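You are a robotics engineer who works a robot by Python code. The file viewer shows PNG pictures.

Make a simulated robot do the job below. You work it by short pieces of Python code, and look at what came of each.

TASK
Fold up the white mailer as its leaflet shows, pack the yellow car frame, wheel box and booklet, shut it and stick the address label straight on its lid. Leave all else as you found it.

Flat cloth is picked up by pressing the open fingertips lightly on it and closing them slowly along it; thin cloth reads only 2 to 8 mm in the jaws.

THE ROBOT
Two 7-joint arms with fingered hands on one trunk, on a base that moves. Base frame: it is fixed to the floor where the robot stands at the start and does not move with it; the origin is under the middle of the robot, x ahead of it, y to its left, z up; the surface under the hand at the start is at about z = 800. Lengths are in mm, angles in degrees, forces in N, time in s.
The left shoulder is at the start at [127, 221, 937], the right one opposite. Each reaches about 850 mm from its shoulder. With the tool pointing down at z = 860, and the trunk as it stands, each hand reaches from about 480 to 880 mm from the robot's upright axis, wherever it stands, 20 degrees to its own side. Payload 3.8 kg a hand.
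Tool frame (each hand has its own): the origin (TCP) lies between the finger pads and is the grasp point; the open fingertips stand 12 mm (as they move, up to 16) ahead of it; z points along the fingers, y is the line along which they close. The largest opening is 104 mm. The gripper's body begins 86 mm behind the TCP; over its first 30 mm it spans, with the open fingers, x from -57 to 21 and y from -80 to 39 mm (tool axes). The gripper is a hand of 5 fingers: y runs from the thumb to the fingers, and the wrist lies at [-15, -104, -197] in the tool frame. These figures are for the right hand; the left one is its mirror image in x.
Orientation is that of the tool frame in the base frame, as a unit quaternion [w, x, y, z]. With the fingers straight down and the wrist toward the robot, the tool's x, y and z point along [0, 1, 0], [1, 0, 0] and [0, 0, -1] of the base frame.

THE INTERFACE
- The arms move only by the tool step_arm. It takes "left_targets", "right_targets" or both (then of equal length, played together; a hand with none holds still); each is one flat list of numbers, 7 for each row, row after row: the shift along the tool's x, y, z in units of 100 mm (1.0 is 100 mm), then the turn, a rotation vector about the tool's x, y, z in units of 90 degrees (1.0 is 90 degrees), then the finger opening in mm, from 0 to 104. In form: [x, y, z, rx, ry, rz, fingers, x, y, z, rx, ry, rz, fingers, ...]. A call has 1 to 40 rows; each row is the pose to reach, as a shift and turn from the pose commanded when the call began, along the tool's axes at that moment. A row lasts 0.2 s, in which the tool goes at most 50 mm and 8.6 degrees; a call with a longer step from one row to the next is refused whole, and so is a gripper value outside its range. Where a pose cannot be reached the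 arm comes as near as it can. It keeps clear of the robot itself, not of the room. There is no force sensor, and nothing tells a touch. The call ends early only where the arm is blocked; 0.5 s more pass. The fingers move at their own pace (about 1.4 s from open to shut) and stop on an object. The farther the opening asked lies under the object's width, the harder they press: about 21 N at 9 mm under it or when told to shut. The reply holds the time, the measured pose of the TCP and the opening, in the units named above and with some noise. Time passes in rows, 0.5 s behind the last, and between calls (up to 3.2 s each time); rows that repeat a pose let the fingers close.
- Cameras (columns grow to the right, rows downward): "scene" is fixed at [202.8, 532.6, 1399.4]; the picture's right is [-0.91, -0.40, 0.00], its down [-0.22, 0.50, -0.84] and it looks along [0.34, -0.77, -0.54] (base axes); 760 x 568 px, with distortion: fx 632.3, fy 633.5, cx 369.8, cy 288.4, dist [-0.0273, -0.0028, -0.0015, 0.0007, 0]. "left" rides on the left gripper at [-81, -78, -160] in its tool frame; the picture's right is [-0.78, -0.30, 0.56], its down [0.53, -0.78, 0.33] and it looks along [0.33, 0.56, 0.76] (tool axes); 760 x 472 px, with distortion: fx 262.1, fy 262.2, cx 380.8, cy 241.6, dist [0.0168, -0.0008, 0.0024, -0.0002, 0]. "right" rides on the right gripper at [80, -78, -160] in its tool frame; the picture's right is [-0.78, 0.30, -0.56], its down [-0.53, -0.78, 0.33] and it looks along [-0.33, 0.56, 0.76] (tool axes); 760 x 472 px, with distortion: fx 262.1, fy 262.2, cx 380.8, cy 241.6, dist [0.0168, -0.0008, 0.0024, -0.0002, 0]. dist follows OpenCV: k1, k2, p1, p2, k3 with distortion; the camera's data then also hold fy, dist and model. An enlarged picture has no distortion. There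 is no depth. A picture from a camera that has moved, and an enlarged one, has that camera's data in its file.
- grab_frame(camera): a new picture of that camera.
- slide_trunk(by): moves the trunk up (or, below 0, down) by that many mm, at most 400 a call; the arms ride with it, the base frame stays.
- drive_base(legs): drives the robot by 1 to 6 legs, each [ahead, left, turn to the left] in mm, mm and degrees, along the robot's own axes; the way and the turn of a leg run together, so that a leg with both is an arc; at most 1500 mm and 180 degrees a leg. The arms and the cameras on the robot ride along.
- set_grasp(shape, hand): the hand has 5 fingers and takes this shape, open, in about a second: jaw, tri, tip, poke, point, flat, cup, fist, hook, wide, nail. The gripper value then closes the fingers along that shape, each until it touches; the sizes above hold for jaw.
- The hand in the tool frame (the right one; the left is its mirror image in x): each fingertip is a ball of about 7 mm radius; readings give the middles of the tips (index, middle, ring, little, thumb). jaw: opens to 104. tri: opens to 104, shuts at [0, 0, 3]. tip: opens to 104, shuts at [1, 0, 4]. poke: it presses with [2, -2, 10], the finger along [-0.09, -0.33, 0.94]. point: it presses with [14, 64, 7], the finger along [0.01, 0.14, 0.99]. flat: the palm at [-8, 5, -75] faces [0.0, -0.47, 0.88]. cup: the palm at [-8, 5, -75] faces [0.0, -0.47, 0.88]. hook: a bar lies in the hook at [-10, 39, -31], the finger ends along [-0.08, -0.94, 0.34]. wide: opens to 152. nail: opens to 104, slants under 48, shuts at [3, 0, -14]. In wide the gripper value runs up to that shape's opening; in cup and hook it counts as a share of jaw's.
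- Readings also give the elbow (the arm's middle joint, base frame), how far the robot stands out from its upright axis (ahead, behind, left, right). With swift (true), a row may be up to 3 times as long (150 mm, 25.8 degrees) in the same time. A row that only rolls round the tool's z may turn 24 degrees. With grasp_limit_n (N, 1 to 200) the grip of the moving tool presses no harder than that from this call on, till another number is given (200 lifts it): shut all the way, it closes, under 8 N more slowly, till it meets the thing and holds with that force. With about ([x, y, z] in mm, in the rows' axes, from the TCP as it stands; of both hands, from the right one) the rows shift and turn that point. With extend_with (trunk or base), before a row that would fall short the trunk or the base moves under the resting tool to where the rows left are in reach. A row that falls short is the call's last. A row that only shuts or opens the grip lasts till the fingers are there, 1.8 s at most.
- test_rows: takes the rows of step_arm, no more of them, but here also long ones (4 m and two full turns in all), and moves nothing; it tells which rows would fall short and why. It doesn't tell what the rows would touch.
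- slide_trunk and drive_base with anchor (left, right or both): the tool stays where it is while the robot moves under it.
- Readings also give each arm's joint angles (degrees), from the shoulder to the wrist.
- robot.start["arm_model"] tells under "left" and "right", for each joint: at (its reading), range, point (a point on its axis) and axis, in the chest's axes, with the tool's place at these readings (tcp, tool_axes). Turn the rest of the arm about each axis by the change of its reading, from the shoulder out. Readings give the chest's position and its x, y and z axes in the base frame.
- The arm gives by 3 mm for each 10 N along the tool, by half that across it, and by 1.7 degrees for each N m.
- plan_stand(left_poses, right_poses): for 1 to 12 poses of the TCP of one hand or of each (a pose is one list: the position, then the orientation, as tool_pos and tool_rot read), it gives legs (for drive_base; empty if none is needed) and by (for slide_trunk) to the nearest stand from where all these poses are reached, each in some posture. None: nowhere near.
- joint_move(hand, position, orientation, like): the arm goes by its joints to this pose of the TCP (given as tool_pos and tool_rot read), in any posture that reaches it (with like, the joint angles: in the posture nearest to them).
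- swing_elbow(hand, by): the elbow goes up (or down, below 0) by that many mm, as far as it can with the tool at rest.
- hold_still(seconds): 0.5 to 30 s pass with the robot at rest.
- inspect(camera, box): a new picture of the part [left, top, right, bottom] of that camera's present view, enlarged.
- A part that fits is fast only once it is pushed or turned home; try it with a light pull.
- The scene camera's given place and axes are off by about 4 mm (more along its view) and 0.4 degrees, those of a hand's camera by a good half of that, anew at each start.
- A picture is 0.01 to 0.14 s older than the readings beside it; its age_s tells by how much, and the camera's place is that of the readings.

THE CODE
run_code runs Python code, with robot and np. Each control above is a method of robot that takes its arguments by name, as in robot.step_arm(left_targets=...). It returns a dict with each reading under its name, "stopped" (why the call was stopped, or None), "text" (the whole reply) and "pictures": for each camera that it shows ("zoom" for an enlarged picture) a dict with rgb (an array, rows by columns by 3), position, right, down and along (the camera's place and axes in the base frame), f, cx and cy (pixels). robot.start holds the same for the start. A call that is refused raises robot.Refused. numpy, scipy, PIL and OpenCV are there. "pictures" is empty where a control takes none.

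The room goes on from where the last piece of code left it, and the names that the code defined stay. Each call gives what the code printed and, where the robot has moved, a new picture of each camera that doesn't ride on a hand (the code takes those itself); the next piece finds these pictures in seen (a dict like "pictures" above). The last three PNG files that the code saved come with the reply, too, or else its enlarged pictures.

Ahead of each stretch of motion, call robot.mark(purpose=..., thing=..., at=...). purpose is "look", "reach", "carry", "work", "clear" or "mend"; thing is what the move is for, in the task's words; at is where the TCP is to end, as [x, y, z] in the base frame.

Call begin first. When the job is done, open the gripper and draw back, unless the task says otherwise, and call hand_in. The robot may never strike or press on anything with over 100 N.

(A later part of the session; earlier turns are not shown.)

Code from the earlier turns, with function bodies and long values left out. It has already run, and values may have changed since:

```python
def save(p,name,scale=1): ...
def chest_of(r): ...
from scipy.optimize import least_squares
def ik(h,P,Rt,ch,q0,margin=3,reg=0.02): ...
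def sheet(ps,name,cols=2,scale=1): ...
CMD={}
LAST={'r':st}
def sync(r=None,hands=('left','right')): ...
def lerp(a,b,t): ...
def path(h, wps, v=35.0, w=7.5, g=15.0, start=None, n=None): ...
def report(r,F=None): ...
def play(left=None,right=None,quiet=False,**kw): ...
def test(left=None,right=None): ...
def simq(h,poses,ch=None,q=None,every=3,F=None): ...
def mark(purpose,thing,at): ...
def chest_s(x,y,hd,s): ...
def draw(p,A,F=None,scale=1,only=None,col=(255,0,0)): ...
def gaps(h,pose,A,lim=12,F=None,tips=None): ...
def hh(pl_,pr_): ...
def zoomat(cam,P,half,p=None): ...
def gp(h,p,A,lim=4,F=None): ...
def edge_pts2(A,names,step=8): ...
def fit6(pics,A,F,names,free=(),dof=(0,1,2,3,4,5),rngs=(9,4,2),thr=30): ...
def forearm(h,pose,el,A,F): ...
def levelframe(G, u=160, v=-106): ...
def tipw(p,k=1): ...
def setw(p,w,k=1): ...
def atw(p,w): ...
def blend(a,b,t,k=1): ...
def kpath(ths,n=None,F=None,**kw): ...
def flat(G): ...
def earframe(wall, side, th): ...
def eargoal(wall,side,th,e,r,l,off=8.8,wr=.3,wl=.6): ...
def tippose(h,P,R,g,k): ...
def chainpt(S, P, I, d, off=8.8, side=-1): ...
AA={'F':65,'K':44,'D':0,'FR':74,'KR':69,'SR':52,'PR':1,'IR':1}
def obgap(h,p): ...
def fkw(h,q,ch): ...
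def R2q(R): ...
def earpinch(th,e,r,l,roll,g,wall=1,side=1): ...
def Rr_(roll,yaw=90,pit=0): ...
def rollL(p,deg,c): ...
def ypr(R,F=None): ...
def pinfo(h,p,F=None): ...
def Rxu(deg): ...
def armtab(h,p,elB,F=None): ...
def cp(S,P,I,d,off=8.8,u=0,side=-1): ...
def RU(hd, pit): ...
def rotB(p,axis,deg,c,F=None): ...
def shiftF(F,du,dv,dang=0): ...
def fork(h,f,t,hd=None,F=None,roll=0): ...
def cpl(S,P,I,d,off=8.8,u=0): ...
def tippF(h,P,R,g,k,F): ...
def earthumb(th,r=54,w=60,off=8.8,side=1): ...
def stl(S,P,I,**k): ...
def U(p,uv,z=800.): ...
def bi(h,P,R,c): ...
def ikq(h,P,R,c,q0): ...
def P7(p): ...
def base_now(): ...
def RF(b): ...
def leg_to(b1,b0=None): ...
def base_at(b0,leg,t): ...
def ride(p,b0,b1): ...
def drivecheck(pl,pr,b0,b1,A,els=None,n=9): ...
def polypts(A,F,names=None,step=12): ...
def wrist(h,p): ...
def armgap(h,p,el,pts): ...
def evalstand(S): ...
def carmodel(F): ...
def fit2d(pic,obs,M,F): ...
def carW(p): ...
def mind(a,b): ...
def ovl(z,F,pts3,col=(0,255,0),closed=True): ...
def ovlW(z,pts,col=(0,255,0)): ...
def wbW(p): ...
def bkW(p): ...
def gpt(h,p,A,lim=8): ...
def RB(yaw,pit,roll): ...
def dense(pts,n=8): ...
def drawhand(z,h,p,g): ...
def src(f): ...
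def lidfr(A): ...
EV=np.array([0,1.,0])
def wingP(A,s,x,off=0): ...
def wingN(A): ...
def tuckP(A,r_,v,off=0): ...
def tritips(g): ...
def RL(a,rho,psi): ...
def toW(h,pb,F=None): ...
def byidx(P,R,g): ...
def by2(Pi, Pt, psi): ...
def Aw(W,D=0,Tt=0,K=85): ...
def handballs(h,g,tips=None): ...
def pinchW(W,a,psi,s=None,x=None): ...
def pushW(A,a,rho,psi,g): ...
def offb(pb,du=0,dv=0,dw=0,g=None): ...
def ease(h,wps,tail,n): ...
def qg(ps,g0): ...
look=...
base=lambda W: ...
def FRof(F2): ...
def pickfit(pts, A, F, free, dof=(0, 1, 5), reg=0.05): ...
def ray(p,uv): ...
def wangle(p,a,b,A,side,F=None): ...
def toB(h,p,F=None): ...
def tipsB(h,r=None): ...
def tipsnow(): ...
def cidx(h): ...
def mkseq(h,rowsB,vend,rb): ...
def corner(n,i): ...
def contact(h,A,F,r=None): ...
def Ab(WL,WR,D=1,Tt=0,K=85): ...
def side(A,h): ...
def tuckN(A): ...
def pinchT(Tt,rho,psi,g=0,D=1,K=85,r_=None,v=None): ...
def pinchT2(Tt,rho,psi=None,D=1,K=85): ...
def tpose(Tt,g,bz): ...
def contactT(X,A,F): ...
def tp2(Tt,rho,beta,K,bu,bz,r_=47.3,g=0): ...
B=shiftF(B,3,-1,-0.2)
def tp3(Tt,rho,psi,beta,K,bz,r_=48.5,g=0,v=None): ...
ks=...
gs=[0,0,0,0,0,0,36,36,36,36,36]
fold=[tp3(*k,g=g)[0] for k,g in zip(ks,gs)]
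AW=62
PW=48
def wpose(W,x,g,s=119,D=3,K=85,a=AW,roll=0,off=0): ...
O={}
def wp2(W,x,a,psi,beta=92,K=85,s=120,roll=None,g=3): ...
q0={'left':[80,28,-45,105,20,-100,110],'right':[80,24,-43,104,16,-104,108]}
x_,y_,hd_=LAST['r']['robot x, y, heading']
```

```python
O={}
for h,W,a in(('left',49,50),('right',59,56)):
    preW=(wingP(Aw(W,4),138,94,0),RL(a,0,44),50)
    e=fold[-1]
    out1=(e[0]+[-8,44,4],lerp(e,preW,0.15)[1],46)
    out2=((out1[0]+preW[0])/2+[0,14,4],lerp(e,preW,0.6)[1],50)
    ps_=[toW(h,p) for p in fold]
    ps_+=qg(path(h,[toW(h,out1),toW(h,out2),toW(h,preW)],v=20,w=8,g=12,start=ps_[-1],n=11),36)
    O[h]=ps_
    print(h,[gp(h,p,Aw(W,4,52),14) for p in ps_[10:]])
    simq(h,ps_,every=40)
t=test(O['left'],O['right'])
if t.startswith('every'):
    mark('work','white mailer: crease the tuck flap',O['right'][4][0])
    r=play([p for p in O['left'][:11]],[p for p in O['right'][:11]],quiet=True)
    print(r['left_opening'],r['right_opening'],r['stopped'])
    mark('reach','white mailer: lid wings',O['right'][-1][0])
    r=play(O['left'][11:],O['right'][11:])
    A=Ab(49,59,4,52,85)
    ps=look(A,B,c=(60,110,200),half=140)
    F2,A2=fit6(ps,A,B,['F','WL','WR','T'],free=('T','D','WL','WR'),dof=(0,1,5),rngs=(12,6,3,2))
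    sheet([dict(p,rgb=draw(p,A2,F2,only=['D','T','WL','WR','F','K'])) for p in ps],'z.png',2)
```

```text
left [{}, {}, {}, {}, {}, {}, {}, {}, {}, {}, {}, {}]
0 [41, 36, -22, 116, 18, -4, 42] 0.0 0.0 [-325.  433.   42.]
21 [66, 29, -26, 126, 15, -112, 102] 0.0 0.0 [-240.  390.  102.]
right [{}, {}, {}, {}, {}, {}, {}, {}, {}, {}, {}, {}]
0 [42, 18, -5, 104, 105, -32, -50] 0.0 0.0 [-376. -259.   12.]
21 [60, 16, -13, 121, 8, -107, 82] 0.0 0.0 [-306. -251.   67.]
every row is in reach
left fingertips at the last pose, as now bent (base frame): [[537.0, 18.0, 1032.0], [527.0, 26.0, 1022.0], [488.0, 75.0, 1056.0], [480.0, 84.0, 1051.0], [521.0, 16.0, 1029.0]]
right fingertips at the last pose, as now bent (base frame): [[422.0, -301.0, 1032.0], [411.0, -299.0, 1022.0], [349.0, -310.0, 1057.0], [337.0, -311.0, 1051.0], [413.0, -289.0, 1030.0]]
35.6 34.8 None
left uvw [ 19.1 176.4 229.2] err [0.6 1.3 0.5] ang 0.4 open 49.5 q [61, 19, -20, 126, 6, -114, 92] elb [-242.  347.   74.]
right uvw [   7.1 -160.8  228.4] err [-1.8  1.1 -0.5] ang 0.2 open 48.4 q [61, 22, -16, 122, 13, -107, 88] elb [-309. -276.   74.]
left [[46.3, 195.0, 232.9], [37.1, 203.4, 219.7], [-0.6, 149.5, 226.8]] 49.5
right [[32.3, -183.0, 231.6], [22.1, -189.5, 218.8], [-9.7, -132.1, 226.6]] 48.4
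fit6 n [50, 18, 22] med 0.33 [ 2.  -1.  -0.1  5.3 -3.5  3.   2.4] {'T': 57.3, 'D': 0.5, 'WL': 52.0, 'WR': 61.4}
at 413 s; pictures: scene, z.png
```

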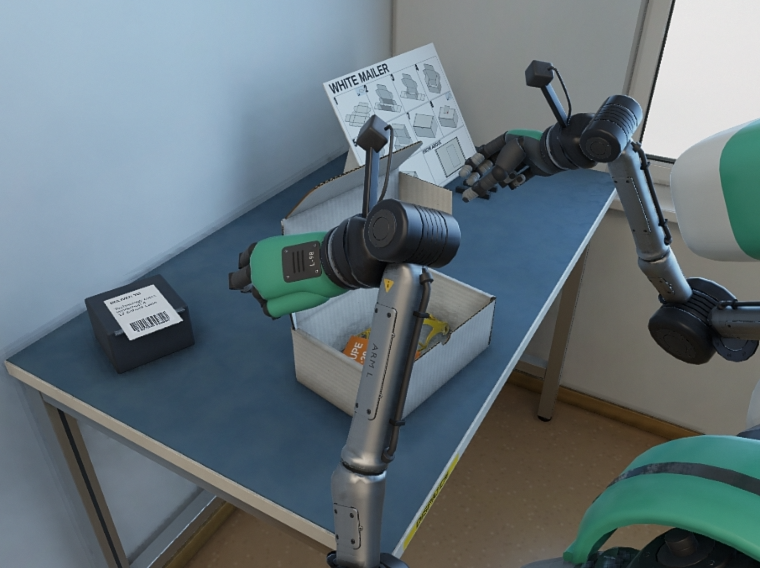

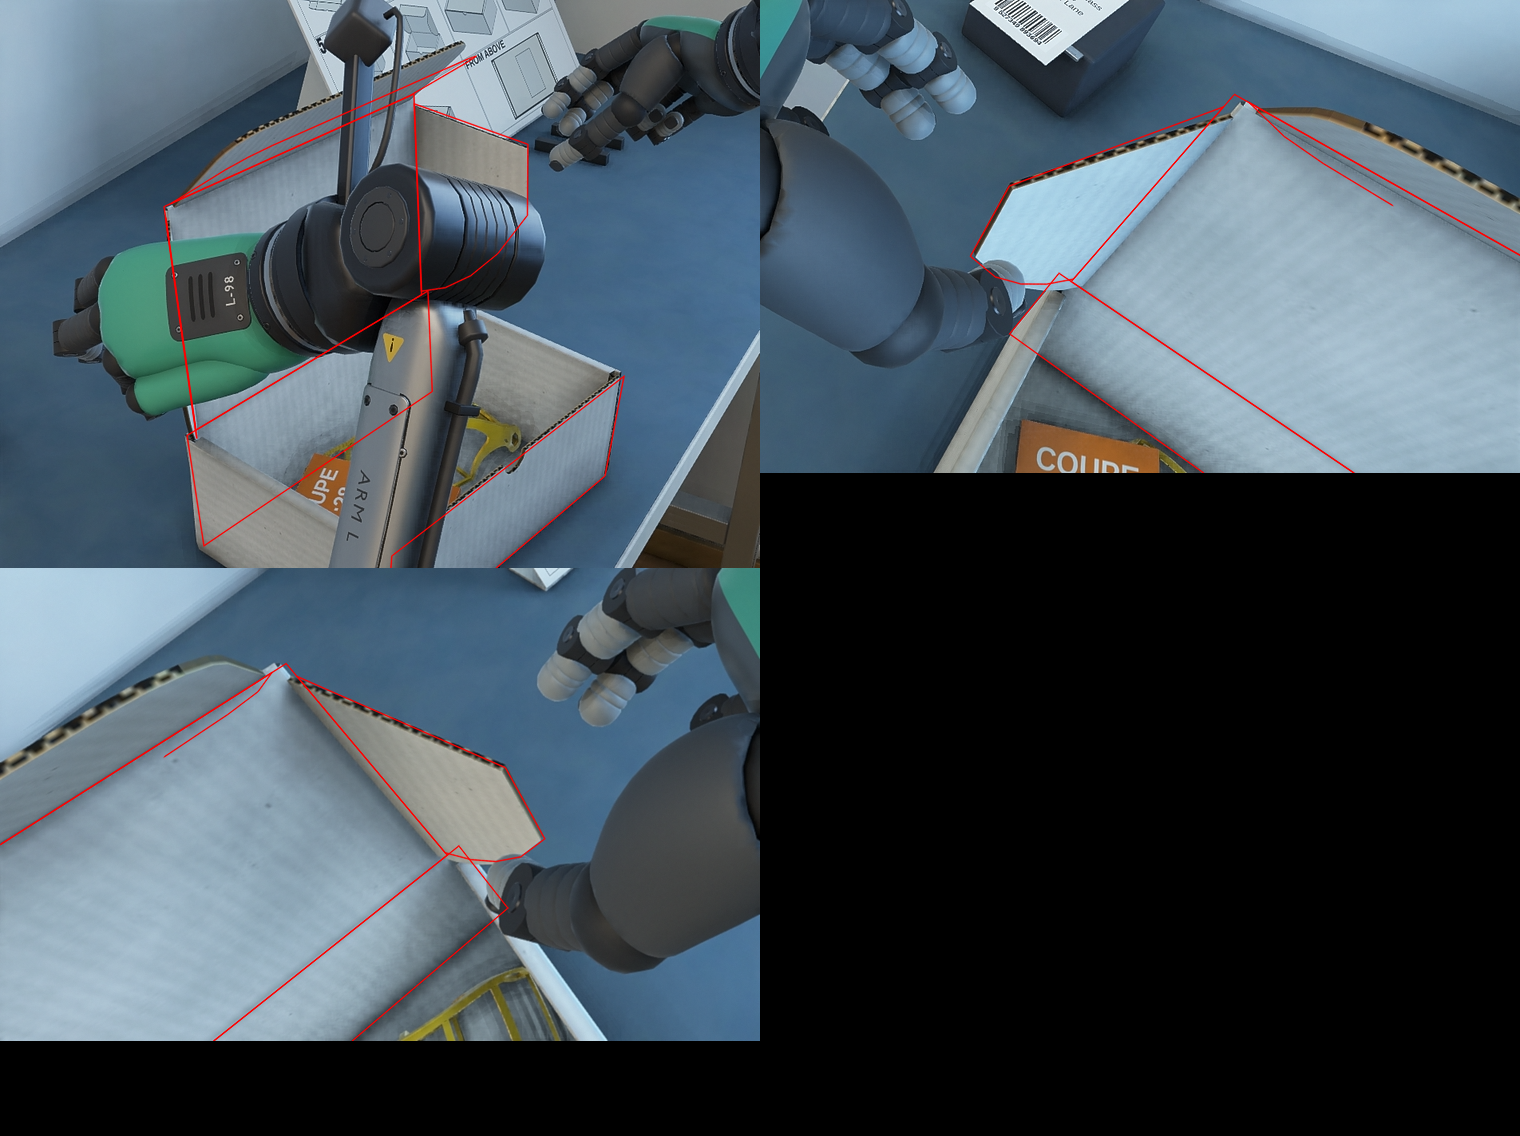

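```python
F2,A2=fit6(ps,Ab(52,61,0.5,42,85),shiftF(B,1,0,0),['F','WL','WR','T'],free=('T','D','WL','WR'),dof=(0,1,5),rngs=(9,5,3,2))
sheet([dict(p,rgb=draw(p,A2,F2,only=['D','T','WL','WR','F','K'])) for p in ps],'z.png',2)
PAR={'left':dict(W=51,a=60,x=47),'right':dict(W=61,a=61,x=43)}
def wp3(h,W,beta=94.5,K=85,g=0,lat=0,rb=0,s=119,x=None,roll=None,a=None,psi=48):
    P_=PAR[h];A=Aw(W,180-K-beta,43,K);P=wingP(A,s,x or P_['x'],0);H=lidfr(A)[0];rad=(P-H)*[1,0,1];rad/=np.linalg.norm(rad)
    ro=(94.5-beta)*0.85 if roll is None else roll
    return (P-rad*rb-EV*lat,RL(a or P_['a'],-ro,psi),g),A
for s_ in(120,140):
  for h in('left','right'):
    W0=PAR[h]['W']
    keys=[wp3(h,W0,g=30),wp3(h,96),wp3(h,96,70,87),wp3(h,96,44,88)]
    ps_=path(h,[toW(h,k[0]) for k in keys],v=15,w=4)
    print(s_,h);simq(h,ps_,ch=chest_s(x_,y_,hd_,s_),every=6)
print(gaps('left',toW('left',(keys[-1][0][0],keys[-1][0][1],3)),keys[-1][1],25))
```

```text
fit6 n [67, 33, 25] med 0.32 [ 1.1 -1.6 -0.1  6.3  0.2 -0.5  0.9] {'T': 48.3, 'D': 0.7, 'WL': 51.5, 'WR': 61.9}
120 left
0 [57, 19, -24, 120, 2, -108, 95] 0.0 0.0 [-268.  348.   98.]
6 [60, 10, -35, 111, -13, -111, 103] 0.0 0.0 [-256.  296.  103.]
12 [44, 23, -49, 127, -35, -96, 122] 0.0 0.0 [-321.  362.   53.]
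16 [37, 30, -60, 124, -57, -89, 142] 0.0 0.0 [-355.  396.   45.]
120 right
0 [56, 22, -20, 117, 9, -100, 90] 0.0 0.0 [-333. -273.  101.]
6 [59, 16, -29, 111, 0, -100, 96] 0.0 0.0 [-316. -244.  103.]
12 [35, 28, -34, 129, -23, -77, 115] 0.0 0.0 [-422. -290.   45.]
16 [21, 33, -38, 128, -51, -62, 140] 0.0 0.0 [-485. -306.   34.]
140 left
0 [52, 20, -25, 119, 1, -104, 97] 0.0 0.0 [-288.  354.  113.]
6 [57, 12, -37, 110, -12, -107, 106] 0.0 0.0 [-271.  306.  121.]
12 [41, 24, -51, 124, -36, -93, 126] 0.0 0.0 [-335.  370.   76.]
16 [34, 30, -61, 120, -58, -87, 146] 0.0 0.0 [-366.  396.   68.]
140 right
0 [51, 22, -20, 116, 9, -96, 90] 0.0 0.0 [-352. -274.  116.]
6 [54, 16, -30, 109, -2, -96, 97] 0.0 0.0 [-334. -243.  118.]
12 [30, 28, -34, 126, -26, -73, 118] 0.0 0.0 [-441. -286.   64.]
16 [18, 32, -38, 124, -55, -59, 143] 0.0 0.0 [-499. -297.   54.]
{'f3-F': 20, 'f0-D': 21, 'f3-FL': 22, 'f2-WL': 22, 'f1-WL': 0, 'f0-WL': -7, 'th-WL': -1, 'f3-SL': 19, 'f3-PL': 19, 'f3-IL': 25}
at 413 s; pictures: z.png
```

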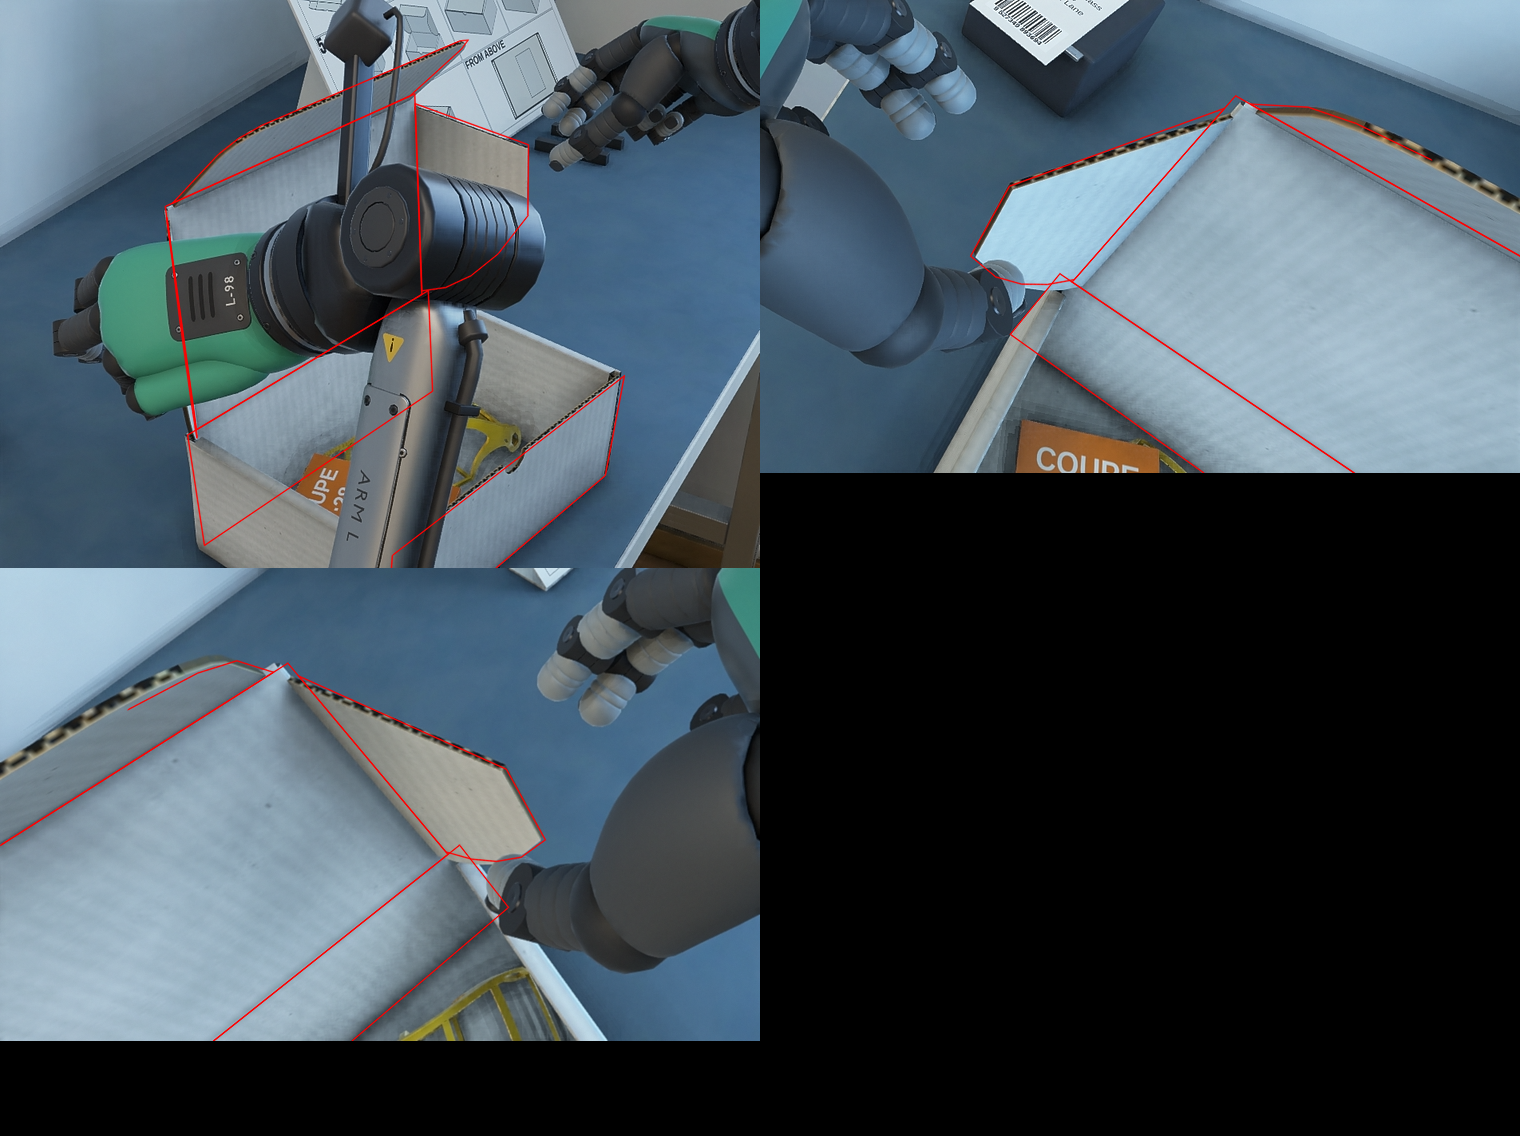

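```python
B=shiftF(B,2.1,-1.2,-0.1)
PAR={'left':dict(W=51.5,a=60,x=46),'right':dict(W=62,a=61,x=43)}
mark('reach','white mailer: lid wings',toW('right',wp3('right',62)[0])[0])
keep={h:CMD[h] for h in CMD}
r=robot.slide_trunk(by=55,anchor='both');LAST['r']=r;sync(r)
for h in CMD: CMD[h]=(CMD[h][0],CMD[h][1],keep[h][2])
report(r)
O1={};O2={}
for h in('left','right'):
    W0=PAR[h]['W'];c=toB(h,CMD[h]);p0,A=wp3(h,W0,g=14)
    app=[(lerp(c,p0,t)[0],lerp(c,p0,t)[1],g) for t,g in((.3,44),(.6,36),(.85,26),(1,14))]
    print(h,[gp(h,toW(h,p),A,6) for p in app])
    O1[h]=[toW(h,p) for p in app+[(p0[0],p0[1],0)]]
    sq=[wp3(h,W0+(96.5-W0)*t,be,K,0,lat=2.6*min(1,1.3*t),rb=rb)[0] for t,be,K,rb in((.2,94.5,85,1),(.42,94.5,85,2),(.64,94,85,2.5),(.84,93,85,3),(1,91,85,3),(1,87,85,3),(1,83,85.5,3),(1,79,86,3))]
    O2[h]=[toW(h,p) for p in sq];print([p[0].round(1).tolist() for p in sq[-4:]])
t=test(O1['left']+O2['left'],O1['right']+O2['right'])
if t.startswith('every'):
    r=play(O1['left'],O1['right'])
    mark('work','white mailer: fold the wings in and start the lid down',O2['right'][-1][0])
    r=play(O2['left'],O2['right'])
    A=Ab(96,96,15,48,86)
    ps=look(A,B,c=(30,110,165),half=130)
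```

```text
left uvw [ 17.8 176.3 227.1] err [0. 0. 0.] ang 0.0 open 49.5 q [48, 23, -22, 124, 4, -103, 96] elb [-300.  371.  107.]
right uvw [   5.  -159.8  226.6] err [0. 0. 0.] ang 0.0 open 48.4 q [48, 25, -18, 120, 11, -96, 90] elb [-367. -288.  114.]
left [{}, {}, {}, {'f1-WL': 5, 'th-WL': 5}]
[[44.4, 105.6, 206.5], [36.4, 105.6, 203.2], [27.8, 105.6, 199.5], [19.5, 105.6, 195.2]]
right [{}, {}, {}, {'f2-WR': 6, 'f1-WR': 5, 'f0-WR': 5, 'th-WR': 5}]
[[47.3, 106.0, 206.4], [39.3, 106.0, 203.3], [30.7, 106.0, 199.8], [22.4, 106.0, 195.7]]
every row is in reach
left fingertips at the last pose, as now bent (base frame): [[536.0, -31.0, 1005.0], [530.0, -22.0, 990.0], [461.0, -8.0, 1008.0], [451.0, 0.0, 1003.0], [484.0, -70.0, 991.0]]
right fingertips at the last pose, as now bent (base frame): [[459.0, -278.0, 1006.0], [449.0, -282.0, 991.0], [385.0, -251.0, 1010.0], [373.0, -253.0, 1004.0], [442.0, -216.0, 992.0]]
left uvw [ 59.4 142.7 214. ] err [-1.1  0.6  3. ] ang 0.2 open 0.0 q [57, 14, -31, 108, -7, -106, 102] elb [-266.  320.  130.]
right uvw [  58.7 -133.   213.4] err [0.2 0.6 2.3] ang 0.2 open 0.0 q [57, 17, -27, 105, 2, -96, 93] elb [-322. -248.  135.]
left uvw [ 18.1 112.  197.1] err [-1.4  6.4  1.9] ang 1.4 open 0.0 q [48, 17, -42, 118, -22, -103, 114] elb [-296.  332.   99.]
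right uvw [  22.  -111.4  198.7] err [-0.4 -5.4  3. ] ang 1.0 open 0.0 q [44, 22, -32, 119, -10, -88, 104] elb [-374. -266.   95.]
left [[26.8, 115.5, 199.4], [17.4, 116.7, 187.3], [18.9, 102.7, 197.1]] 0.0
right [[33.7, -114.0, 203.6], [17.7, -114.4, 188.6], [22.9, -100.2, 199.9]] 0.0
at 420 s; pictures: scene, z.png
```

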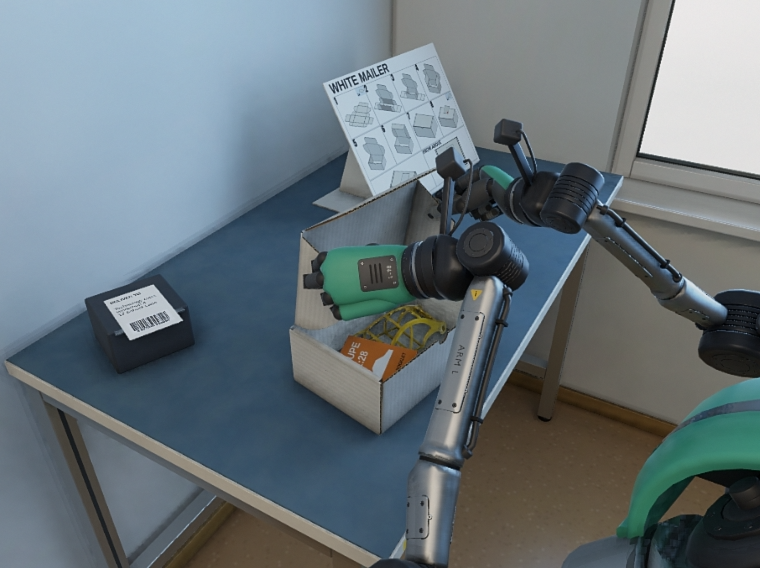

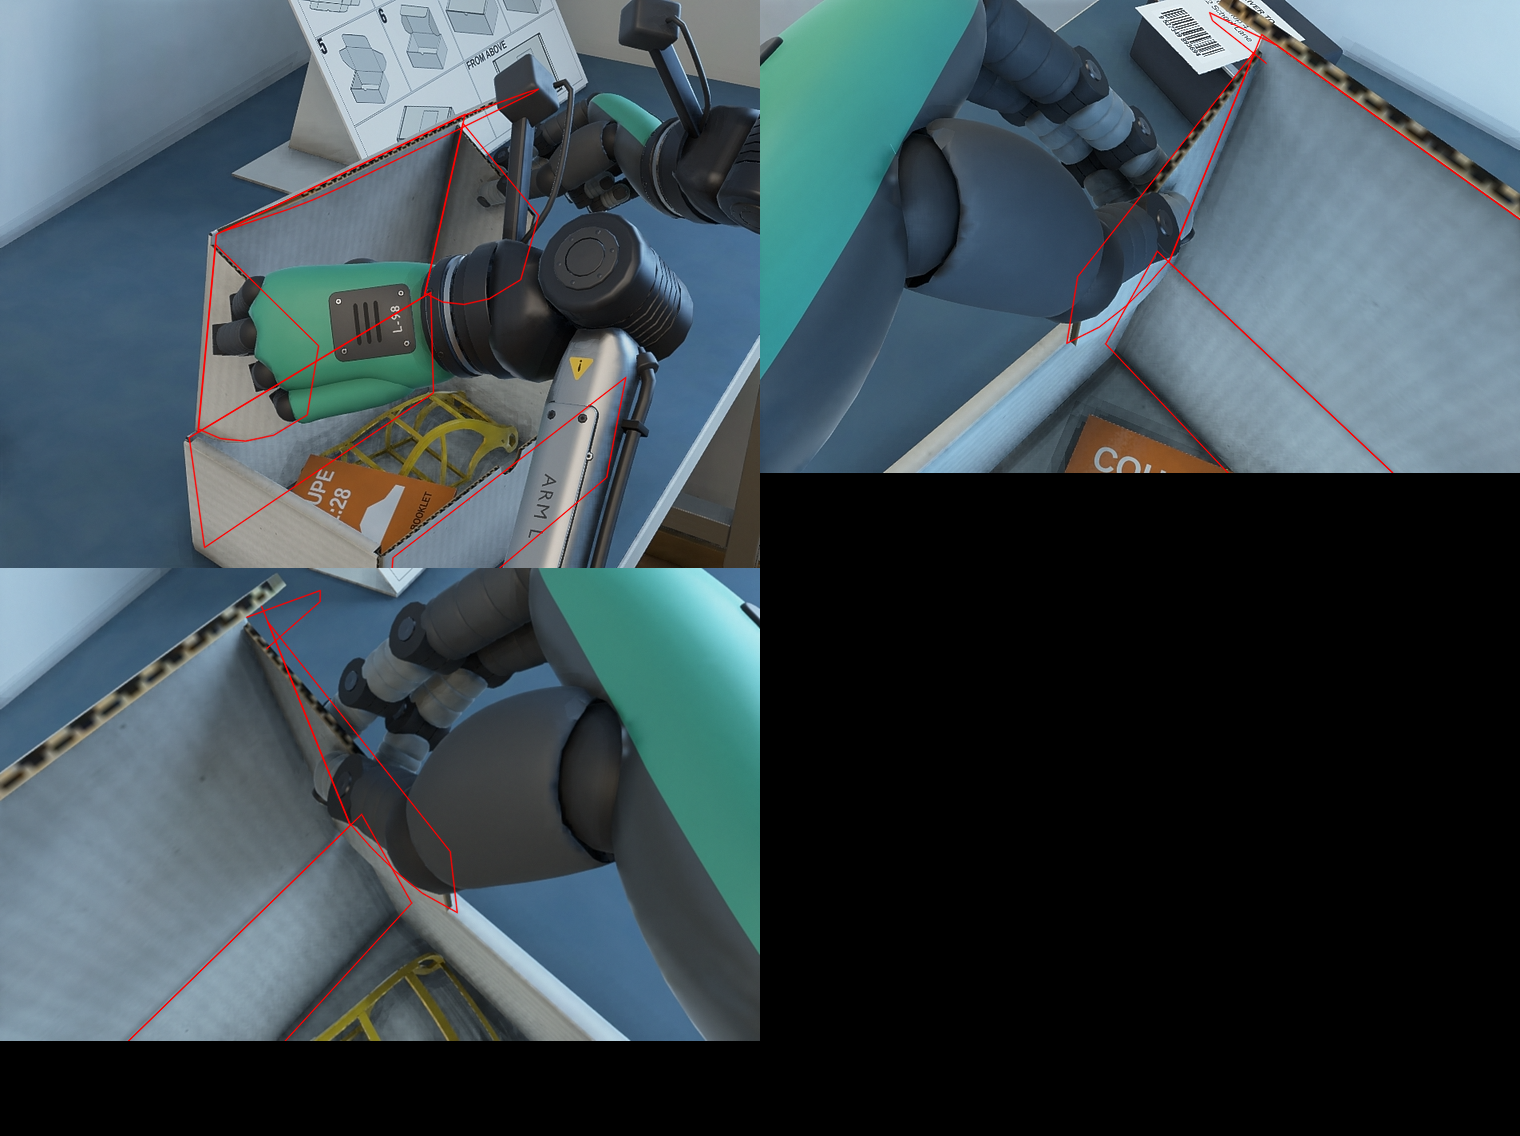

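```python
print(wangle(ps[1],(499,53),(392,192),Ab(96,96,14,48,86),1),wangle(ps[2],(245,58),(355,184),Ab(96,96,14,48,86),-1))
zs=[zoomat('scene',B.p(45,112,105),55),zoomat('scene',B.p(60,-112,105),55),zoomat('left',B.p(30,112,115),50),zoomat('right',B.p(30,-112,115),50)]
sheet(zs,'z.png',2)
```

```text
96.75 93.0
at 420 s; pictures: z.png
```

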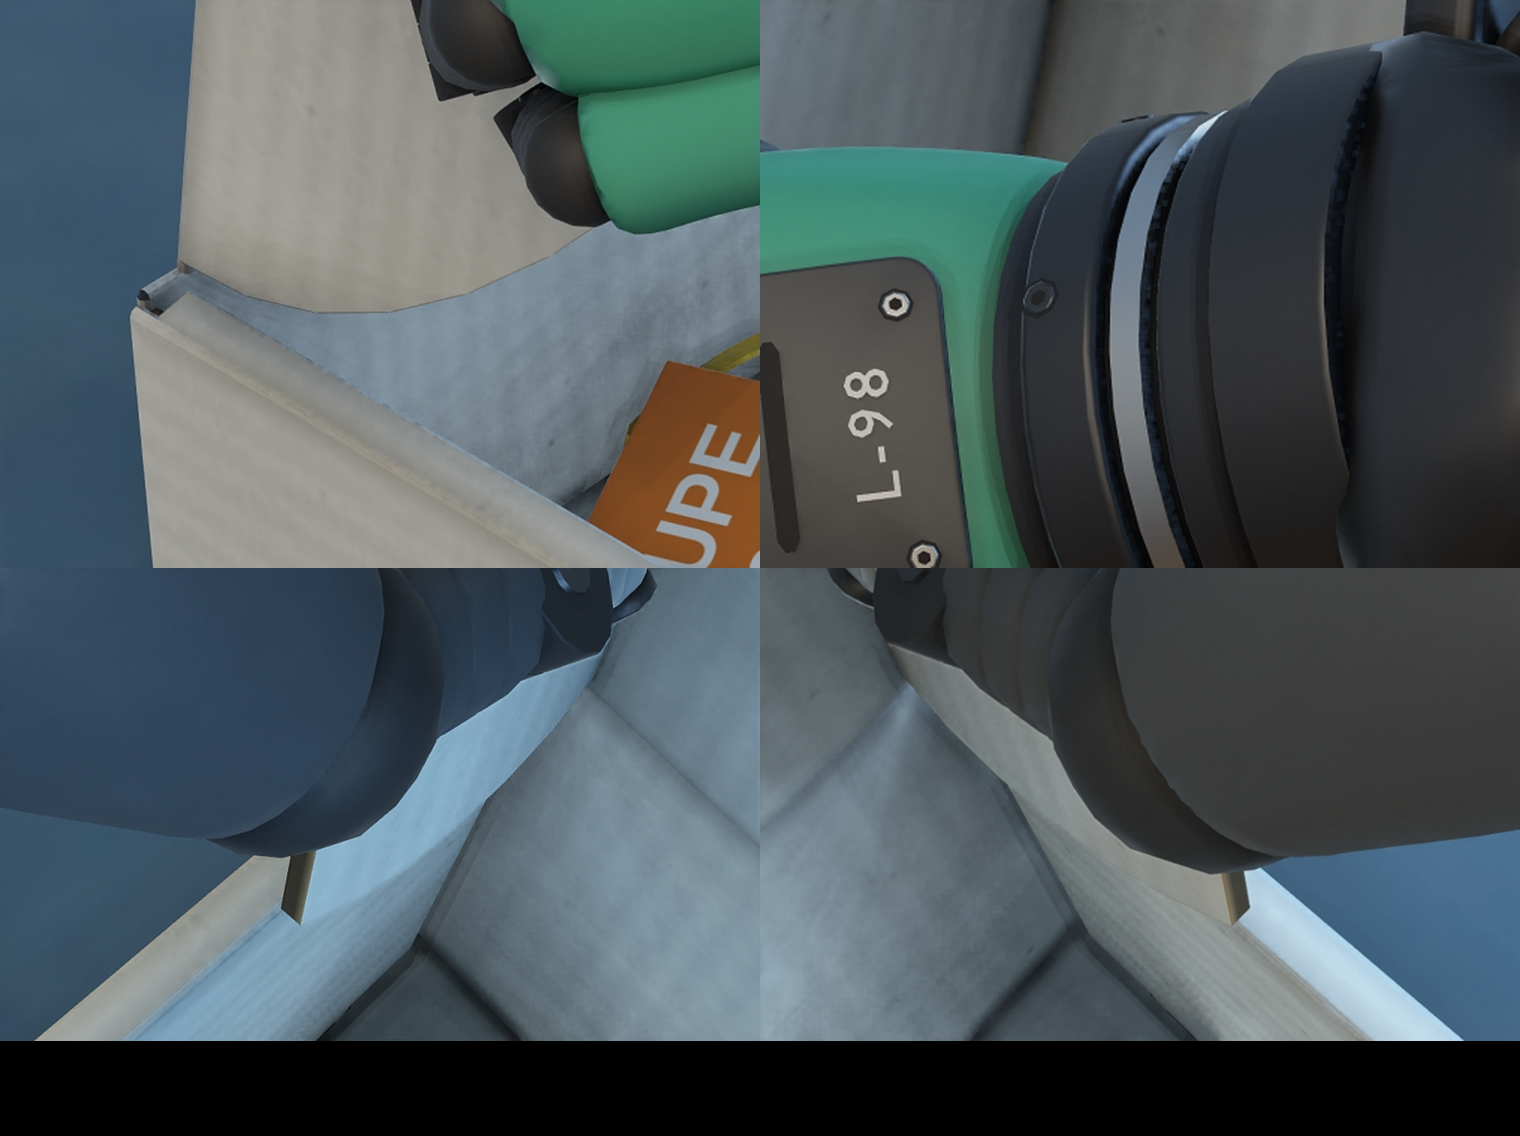

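```python
O={}
for h in('left','right'):
    ex=0.9 if h=='right' else 0
    sq=[wp3(h,96.5,be,K,0,lat=2.6+ex*e,rb=rb)[0] for be,K,rb,e in((74,86,3,1),(68,86.3,3,1),(62,86.6,3,1),(56,87,2.5,1),(51,87,2,0),(46,87,2,-1),(42,87,2,-1))]
    # once the wings are in, ease the sideways push
    sq=[(p[0]+[0,e,0],p[1],p[2]) for p,e in zip(sq,(0,0,0,0,1.5,3,4))]
    O[h]=[toW(h,p) for p in sq];print([p[0].round(1).tolist() for p in sq[-2:]])
    simq(h,O[h],every=3)
print(gaps('left',(O['left'][-1][0],O['left'][-1][1],3),Aw(94,51,48,87),20),hh(O['left'][-1],O['right'][-1]))
t=test(O['left'],O['right'])
if t.startswith('every'):
    mark('work','white mailer: lid down, wings inside the side walls',O['right'][-1][0])
    r=play(O['left'],O['right'])
    A=Ab(92,92,51,48,87)
    ps=look(A,B,c=(-10,110,115),half=110)
```

```text
[[-29.8, 108.6, 142.7], [-33.2, 109.6, 134.7]]
0 [46, 19, -45, 120, -25, -99, 117] 0.0 0.0 [-310.  343.   92.]
3 [37, 26, -55, 123, -44, -90, 133] 0.0 0.0 [-348.  380.   76.]
6 [34, 30, -61, 118, -61, -86, 149] 0.0 0.0 [-368.  398.   72.]
[[-27.7, 109.9, 144.8], [-31.2, 110.9, 136.8]]
0 [40, 23, -33, 122, -14, -83, 108] 0.0 0.0 [-395. -269.   84.]
3 [25, 30, -36, 126, -35, -67, 126] 0.0 0.0 [-463. -291.   63.]
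6 [18, 33, -39, 121, -59, -58, 148] 0.0 0.0 [-500. -300.   59.]
{'f2-F': 20, 'f3-F': 15, 'f3-FL': 17, 'f1-WL': 0, 'f0-WL': -8, 'th-WL': -1, 'f2-SL': 19, 'f3-SL': 13, 'f2-PL': 19, 'f3-PL': 14} (76, np.str_('wrist'), np.str_('wrist'))
every row is in reach
left fingertips at the last pose, as now bent (base frame): [[465.0, -26.0, 942.0], [463.0, -23.0, 928.0], [407.0, 19.0, 919.0], [404.0, 26.0, 908.0], [455.0, -35.0, 936.0]]
right fingertips at the last pose, as now bent (base frame): [[399.0, -241.0, 951.0], [394.0, -242.0, 930.0], [324.0, -243.0, 921.0], [318.0, -246.0, 910.0], [395.0, -228.0, 941.0]]
left uvw [-34.6 113.7 137.2] err [-1.3  4.1  2.5] ang 1.0 open 0.0 q [32, 30, -60, 118, -62, -87, 148] elb [-372.  396.   70.]
right uvw [ -31.2 -113.9  140.7] err [-0.  -3.   3.9] ang 1.0 open 0.0 q [16, 31, -37, 122, -59, -58, 147] elb [-503. -290.   55.]
left [[-28.3, 117.1, 143.8], [-29.8, 119.0, 130.1], [-33.8, 105.6, 136.8]] 0.0
right [[-23.5, -116.4, 151.7], [-26.5, -118.4, 133.9], [-31.4, -105.4, 139.2]] 0.0
at 421 s; pictures: scene, z.png
```

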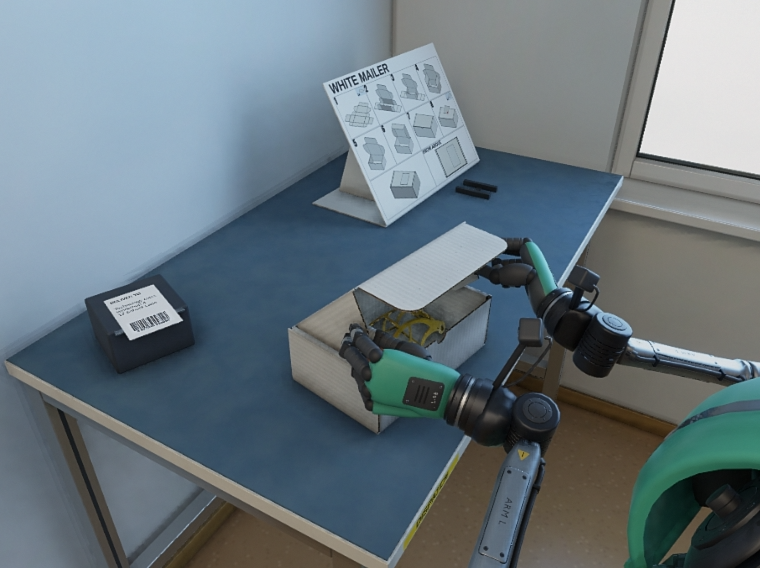

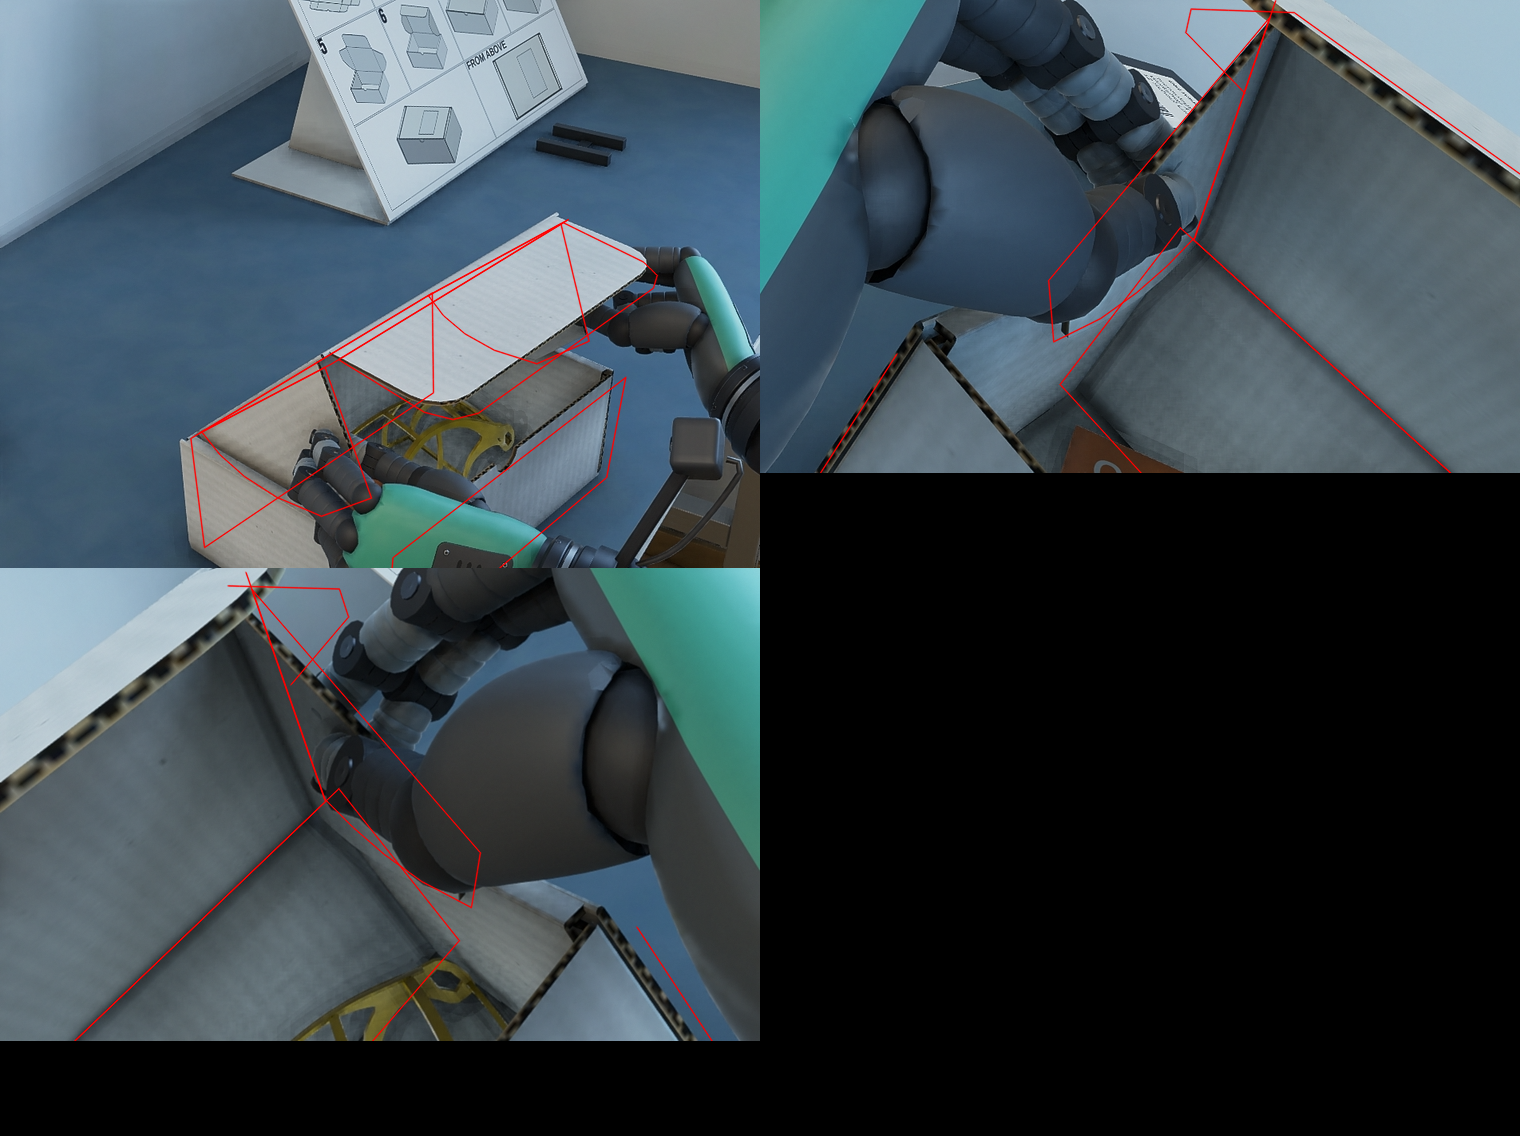

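```python
sc,zl,zr=ps
pts=[(sc,(611,372),corner('F',1)),(sc,(601,472),corner('F',0)),(sc,(183,440),corner('K',2)),(sc,(192,548),corner('K',3)),(sc,(556,214),corner('D',1)),(sc,(320,355),corner('D',2)),
 (zl,(166,338),corner('F',2)),(zl,(512,24),corner('WL',1)),(zl,(306,334),corner('WL',3)),(zr,(597,345),corner('F',1)),(zr,(249,48),corner('WR',1)),(zr,(462,330),corner('WR',3))]
F2,A2=pickfit(pts,Ab(92,92,50,48,87),B,('WL','WR','D','K','F'),dof=(0,1,5),reg=0.1)
F3,A3=fit6(ps,A2,F2,['F','T'],free=('T','D'),dof=(0,1,5),rngs=(5,3,2))
zs=[zoomat('scene',B.p(20,112,100),70),zoomat('right',B.p(-10,-112,85),60),zoomat('left',B.p(-10,112,85),60)]
sheet([dict(sc,rgb=draw(sc,A3,F3,only=['D','T','WL','WR','F','K']))]+zs,'z.png',2)
lf=robot.inspect(camera='scene',box=[370,90,490,215])['pictures']['zoom'];save(lf,'leaf.png')
```

```text
[ 5.4  1.5  0.4  1.  -2.   2.8 -1.5  3.1] {'WL': np.float64(93.0), 'WR': np.float64(90.0), 'D': np.float64(52.8), 'K': np.float64(85.5), 'F': np.float64(90.1)} [0.3 0.5 2.2 1.4 1.5 2.9 3.5 1.6 0.1 2.  0.6 3.2 0.7 0.2 0.4 1.5 0.5 0.5
 0.  0.2 2.2 5.2 0.8 0.7]
fit6 n [53, 5, 5] med 0.09 [-4.2 -0.7 -0.3 -2.3 -2.5] {'T': 45.7, 'D': 50.3}
at 421 s; pictures: z.png, leaf.png
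```

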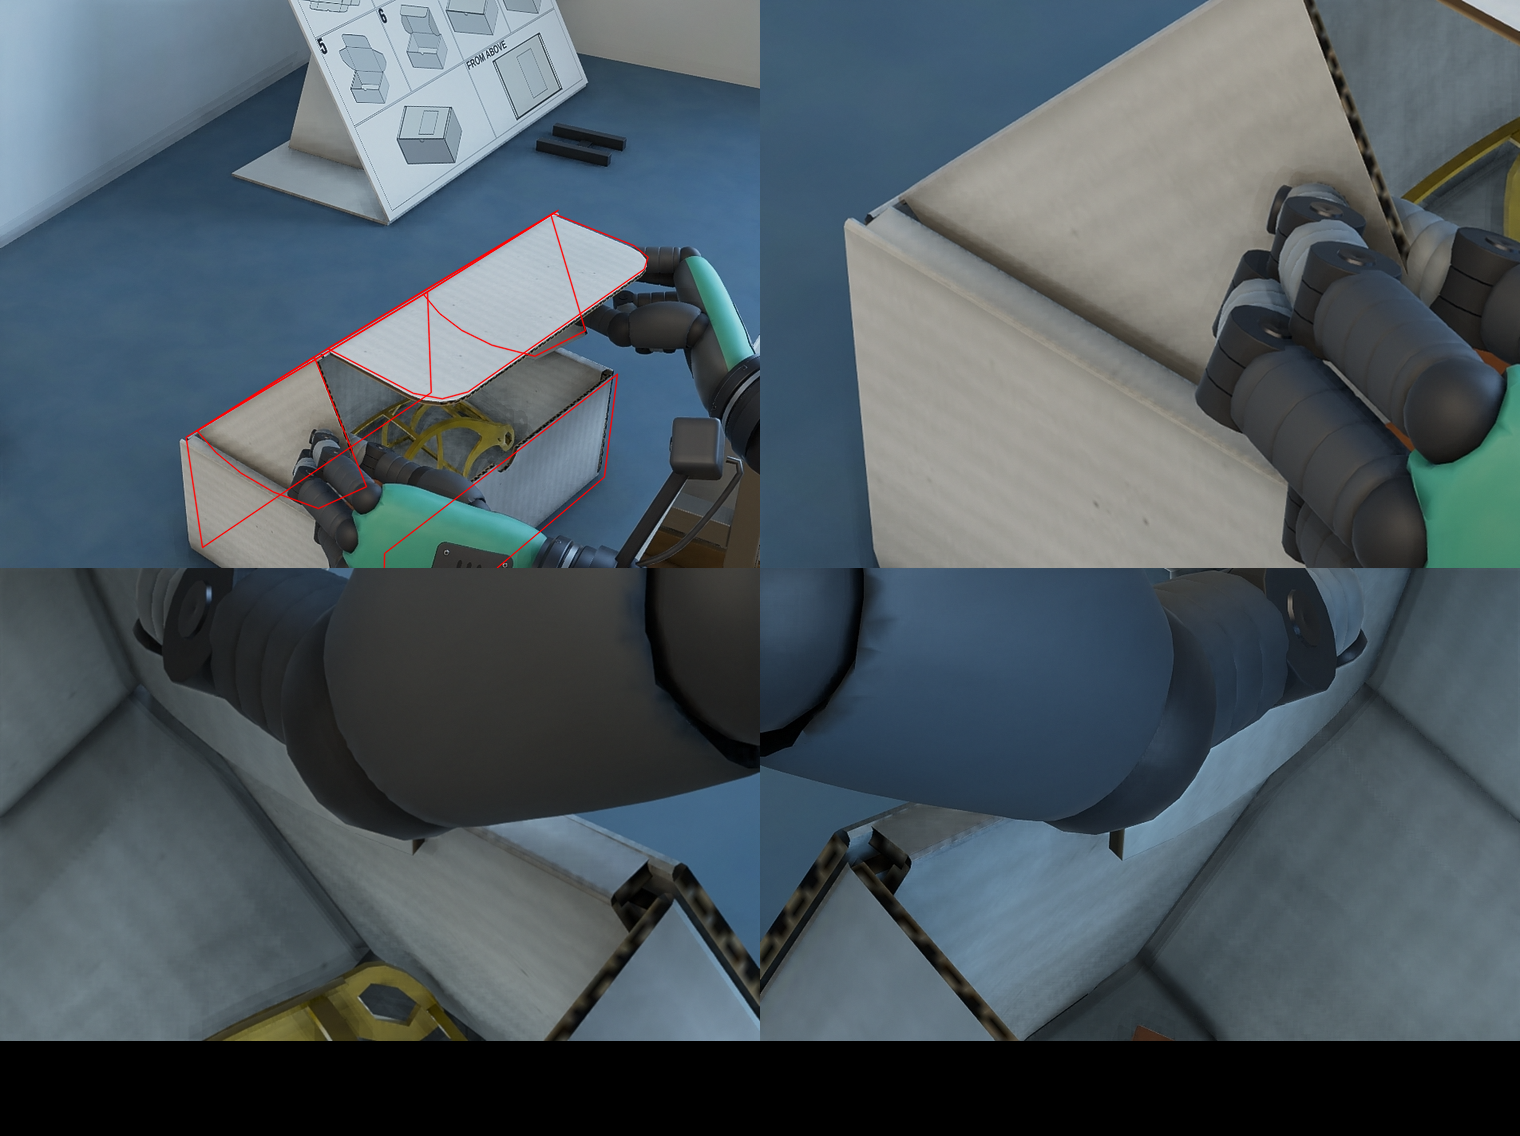

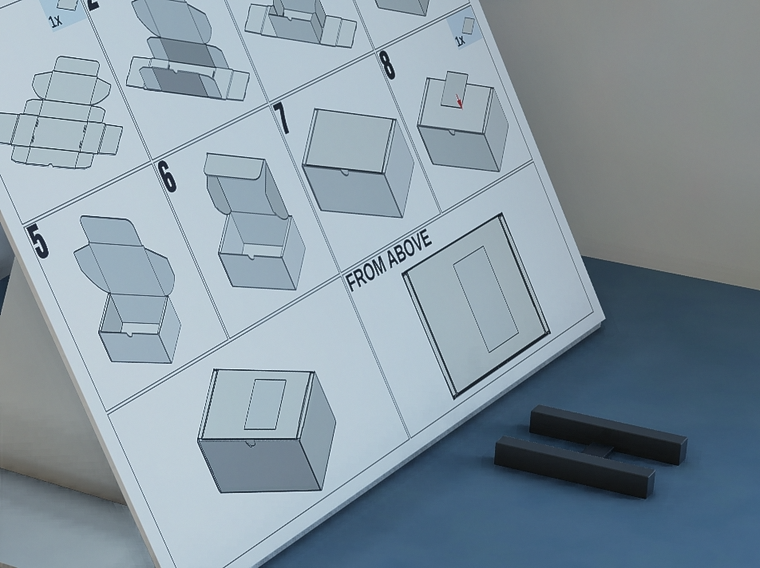

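```python
B=shiftF(B,4.5,2,0.3)
def Ac(beta,Tt,K=85.5): return {**AA,'F':89,'WL':90,'WR':90,'D':180-K-beta,'T':Tt,'K':K}
def lidP(A,s,v,off=0):
    H,d,n=lidfr(A);return H+s*d+v*EV-off*n
def tuckhand(A,r_,v,psi,sf=132,toff=8.6,foff=8.6):
    # mirrored (left-hand) coordinates; thumb on the flap, lower fingertip on the lid
    Pt=tuckP(A,r_,v,toff);H,d,n=lidfr(A)
    def mk(x):
        R=RL(0,x[0],psi);t=tritips(x[1])@R.T;P=Pt-t[2];f=P+t[:2];k=((f-H)@-n).argmin();return P,R,f[k]
    def f(x):
        P,R,c=mk(x);return [(c-H)@d-sf,(c-H)@-n-foff]
    x=least_squares(f,[-10,60]).x;P,R,c=mk(x);return (P,R,x[1]),x
ch=chest_of(LAST['r'])
for psi in(90,75,60):
    print('psi',psi);q=np.array([60,30,-30,100,30,-90,60.])
    for be,Tt,r_ in((42,46,58),(40,80,58),(38,108,56),(27,108,52)):
        A=Ac(be,Tt);pb,x=tuckhand(A,r_,0,psi);p=toW('right',pb);q,e,an,el=ik('right',p[0],p[1],ch,q)
        print(' ',be,Tt,pb[0].round(),x.round(),q.round().astype(int).tolist(),round(e,1),B.inv(el).round(),gp('right',p,A,9),'tip',tuckP(A,81,0).round())
```

```text
psi 90
  42 46 [-46.   0. 195.] [ 9. 68.] [76, 13, -44, 96, 39, -111, 45] 0.0 [-281. -225.  210.] {'f1-D': 0, 'f0-D': 0, 'th-T': -1} tip [-110.    0.  188.]
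  40 80 [-47.   0. 174.] [-18.  62.] [65, 24, -52, 119, 17, -95, 54] 0.0 [-323. -275.  165.] {'f1-D': 0, 'f0-D': 0, 'th-T': -1} tip [-95.   0. 138.]
  38 108 [-40.   0. 160.] [-41.  51.] [56, 32, -62, 126, -12, -79, 65] 0.0 [-364. -305.  139.] {'f1-D': 0, 'f0-D': 0, 'f0-T': 9, 'th-T': -1} tip [-64.   0. 109.]
  27 108 [-51.   0. 136.] [-50.  48.] [51, 35, -68, 126, -30, -74, 75] 0.0 [-390. -315.  124.] {'f1-D': 0, 'f0-D': 0, 'th-T': -1} tip [-65.   0.  80.]
psi 75
  42 46 [-46.   1. 196.] [ 7. 68.] [69, 17, -37, 102, 44, -103, 50] 0.0 [-301. -248.  182.] {'f1-D': 0, 'f0-D': 4, 'th-T': -1} tip [-110.    0.  188.]
  40 80 [-47.   1. 175.] [-19.  62.] [53, 28, -41, 123, 22, -81, 53] 0.0 [-361. -292.  131.] {'f1-D': 0, 'f0-D': 2, 'th-T': -1} tip [-95.   0. 138.]
  38 108 [-41.   1. 160.] [-43.  51.] [39, 33, -45, 128, -8, -57, 61] 0.0 [-423. -310.   96.] {'f1-D': 0, 'f0-D': 0, 'f0-T': 7, 'th-T': -1} tip [-64.   0. 109.]
  27 108 [-52.   1. 137.] [-52.  48.] [28, 34, -45, 128, -29, -45, 69] 0.0 [-466. -307.   75.] {'f1-D': 0, 'f0-D': 1, 'f0-T': 8, 'th-T': -1} tip [-65.   0.  80.]
psi 60
  42 46 [-46.   2. 197.] [ 6. 68.] [60, 20, -29, 107, 49, -94, 53] 0.0 [-328. -264.  150.] {'f1-D': 0, 'f0-D': 7, 'th-T': -1} tip [-110.    0.  188.]
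  40 80 [-48.   2. 175.] [-21.  62.] [42, 28, -29, 124, 31, -67, 49] 0.0 [-401. -293.   98.] {'f2-D': 6, 'f1-D': 0, 'f0-D': 4, 'f3-D': 7, 'f2-T': 6, 'f3-T': 7, 'th-T': -1} tip [-95.   0. 138.]
  38 108 [-42.   2. 161.] [-44.  51.] [24, 28, -28, 126, 10, -37, 44] 0.0 [-470. -287.   62.] {'f2-D': 0, 'f1-D': 0, 'f0-D': 1, 'f3-D': 1, 'f2-T': 0, 'f0-T': 6, 'f3-T': 1, 'th-T': -1} tip [-64.   0. 109.]
  27 108 [-52.   2. 137.] [-54.  47.] [14, 25, -26, 124, 1, -21, 41] 0.0 [-516. -269.   44.] {'f2-D': 0, 'f1-D': 0, 'f0-D': 1, 'f3-D': 1, 'f2-T': 0, 'f0-T': 7, 'f3-T': 1, 'th-T': -1} tip [-65.   0.  80.]
at 421 s; pictures: none, as the robot has not moved
```

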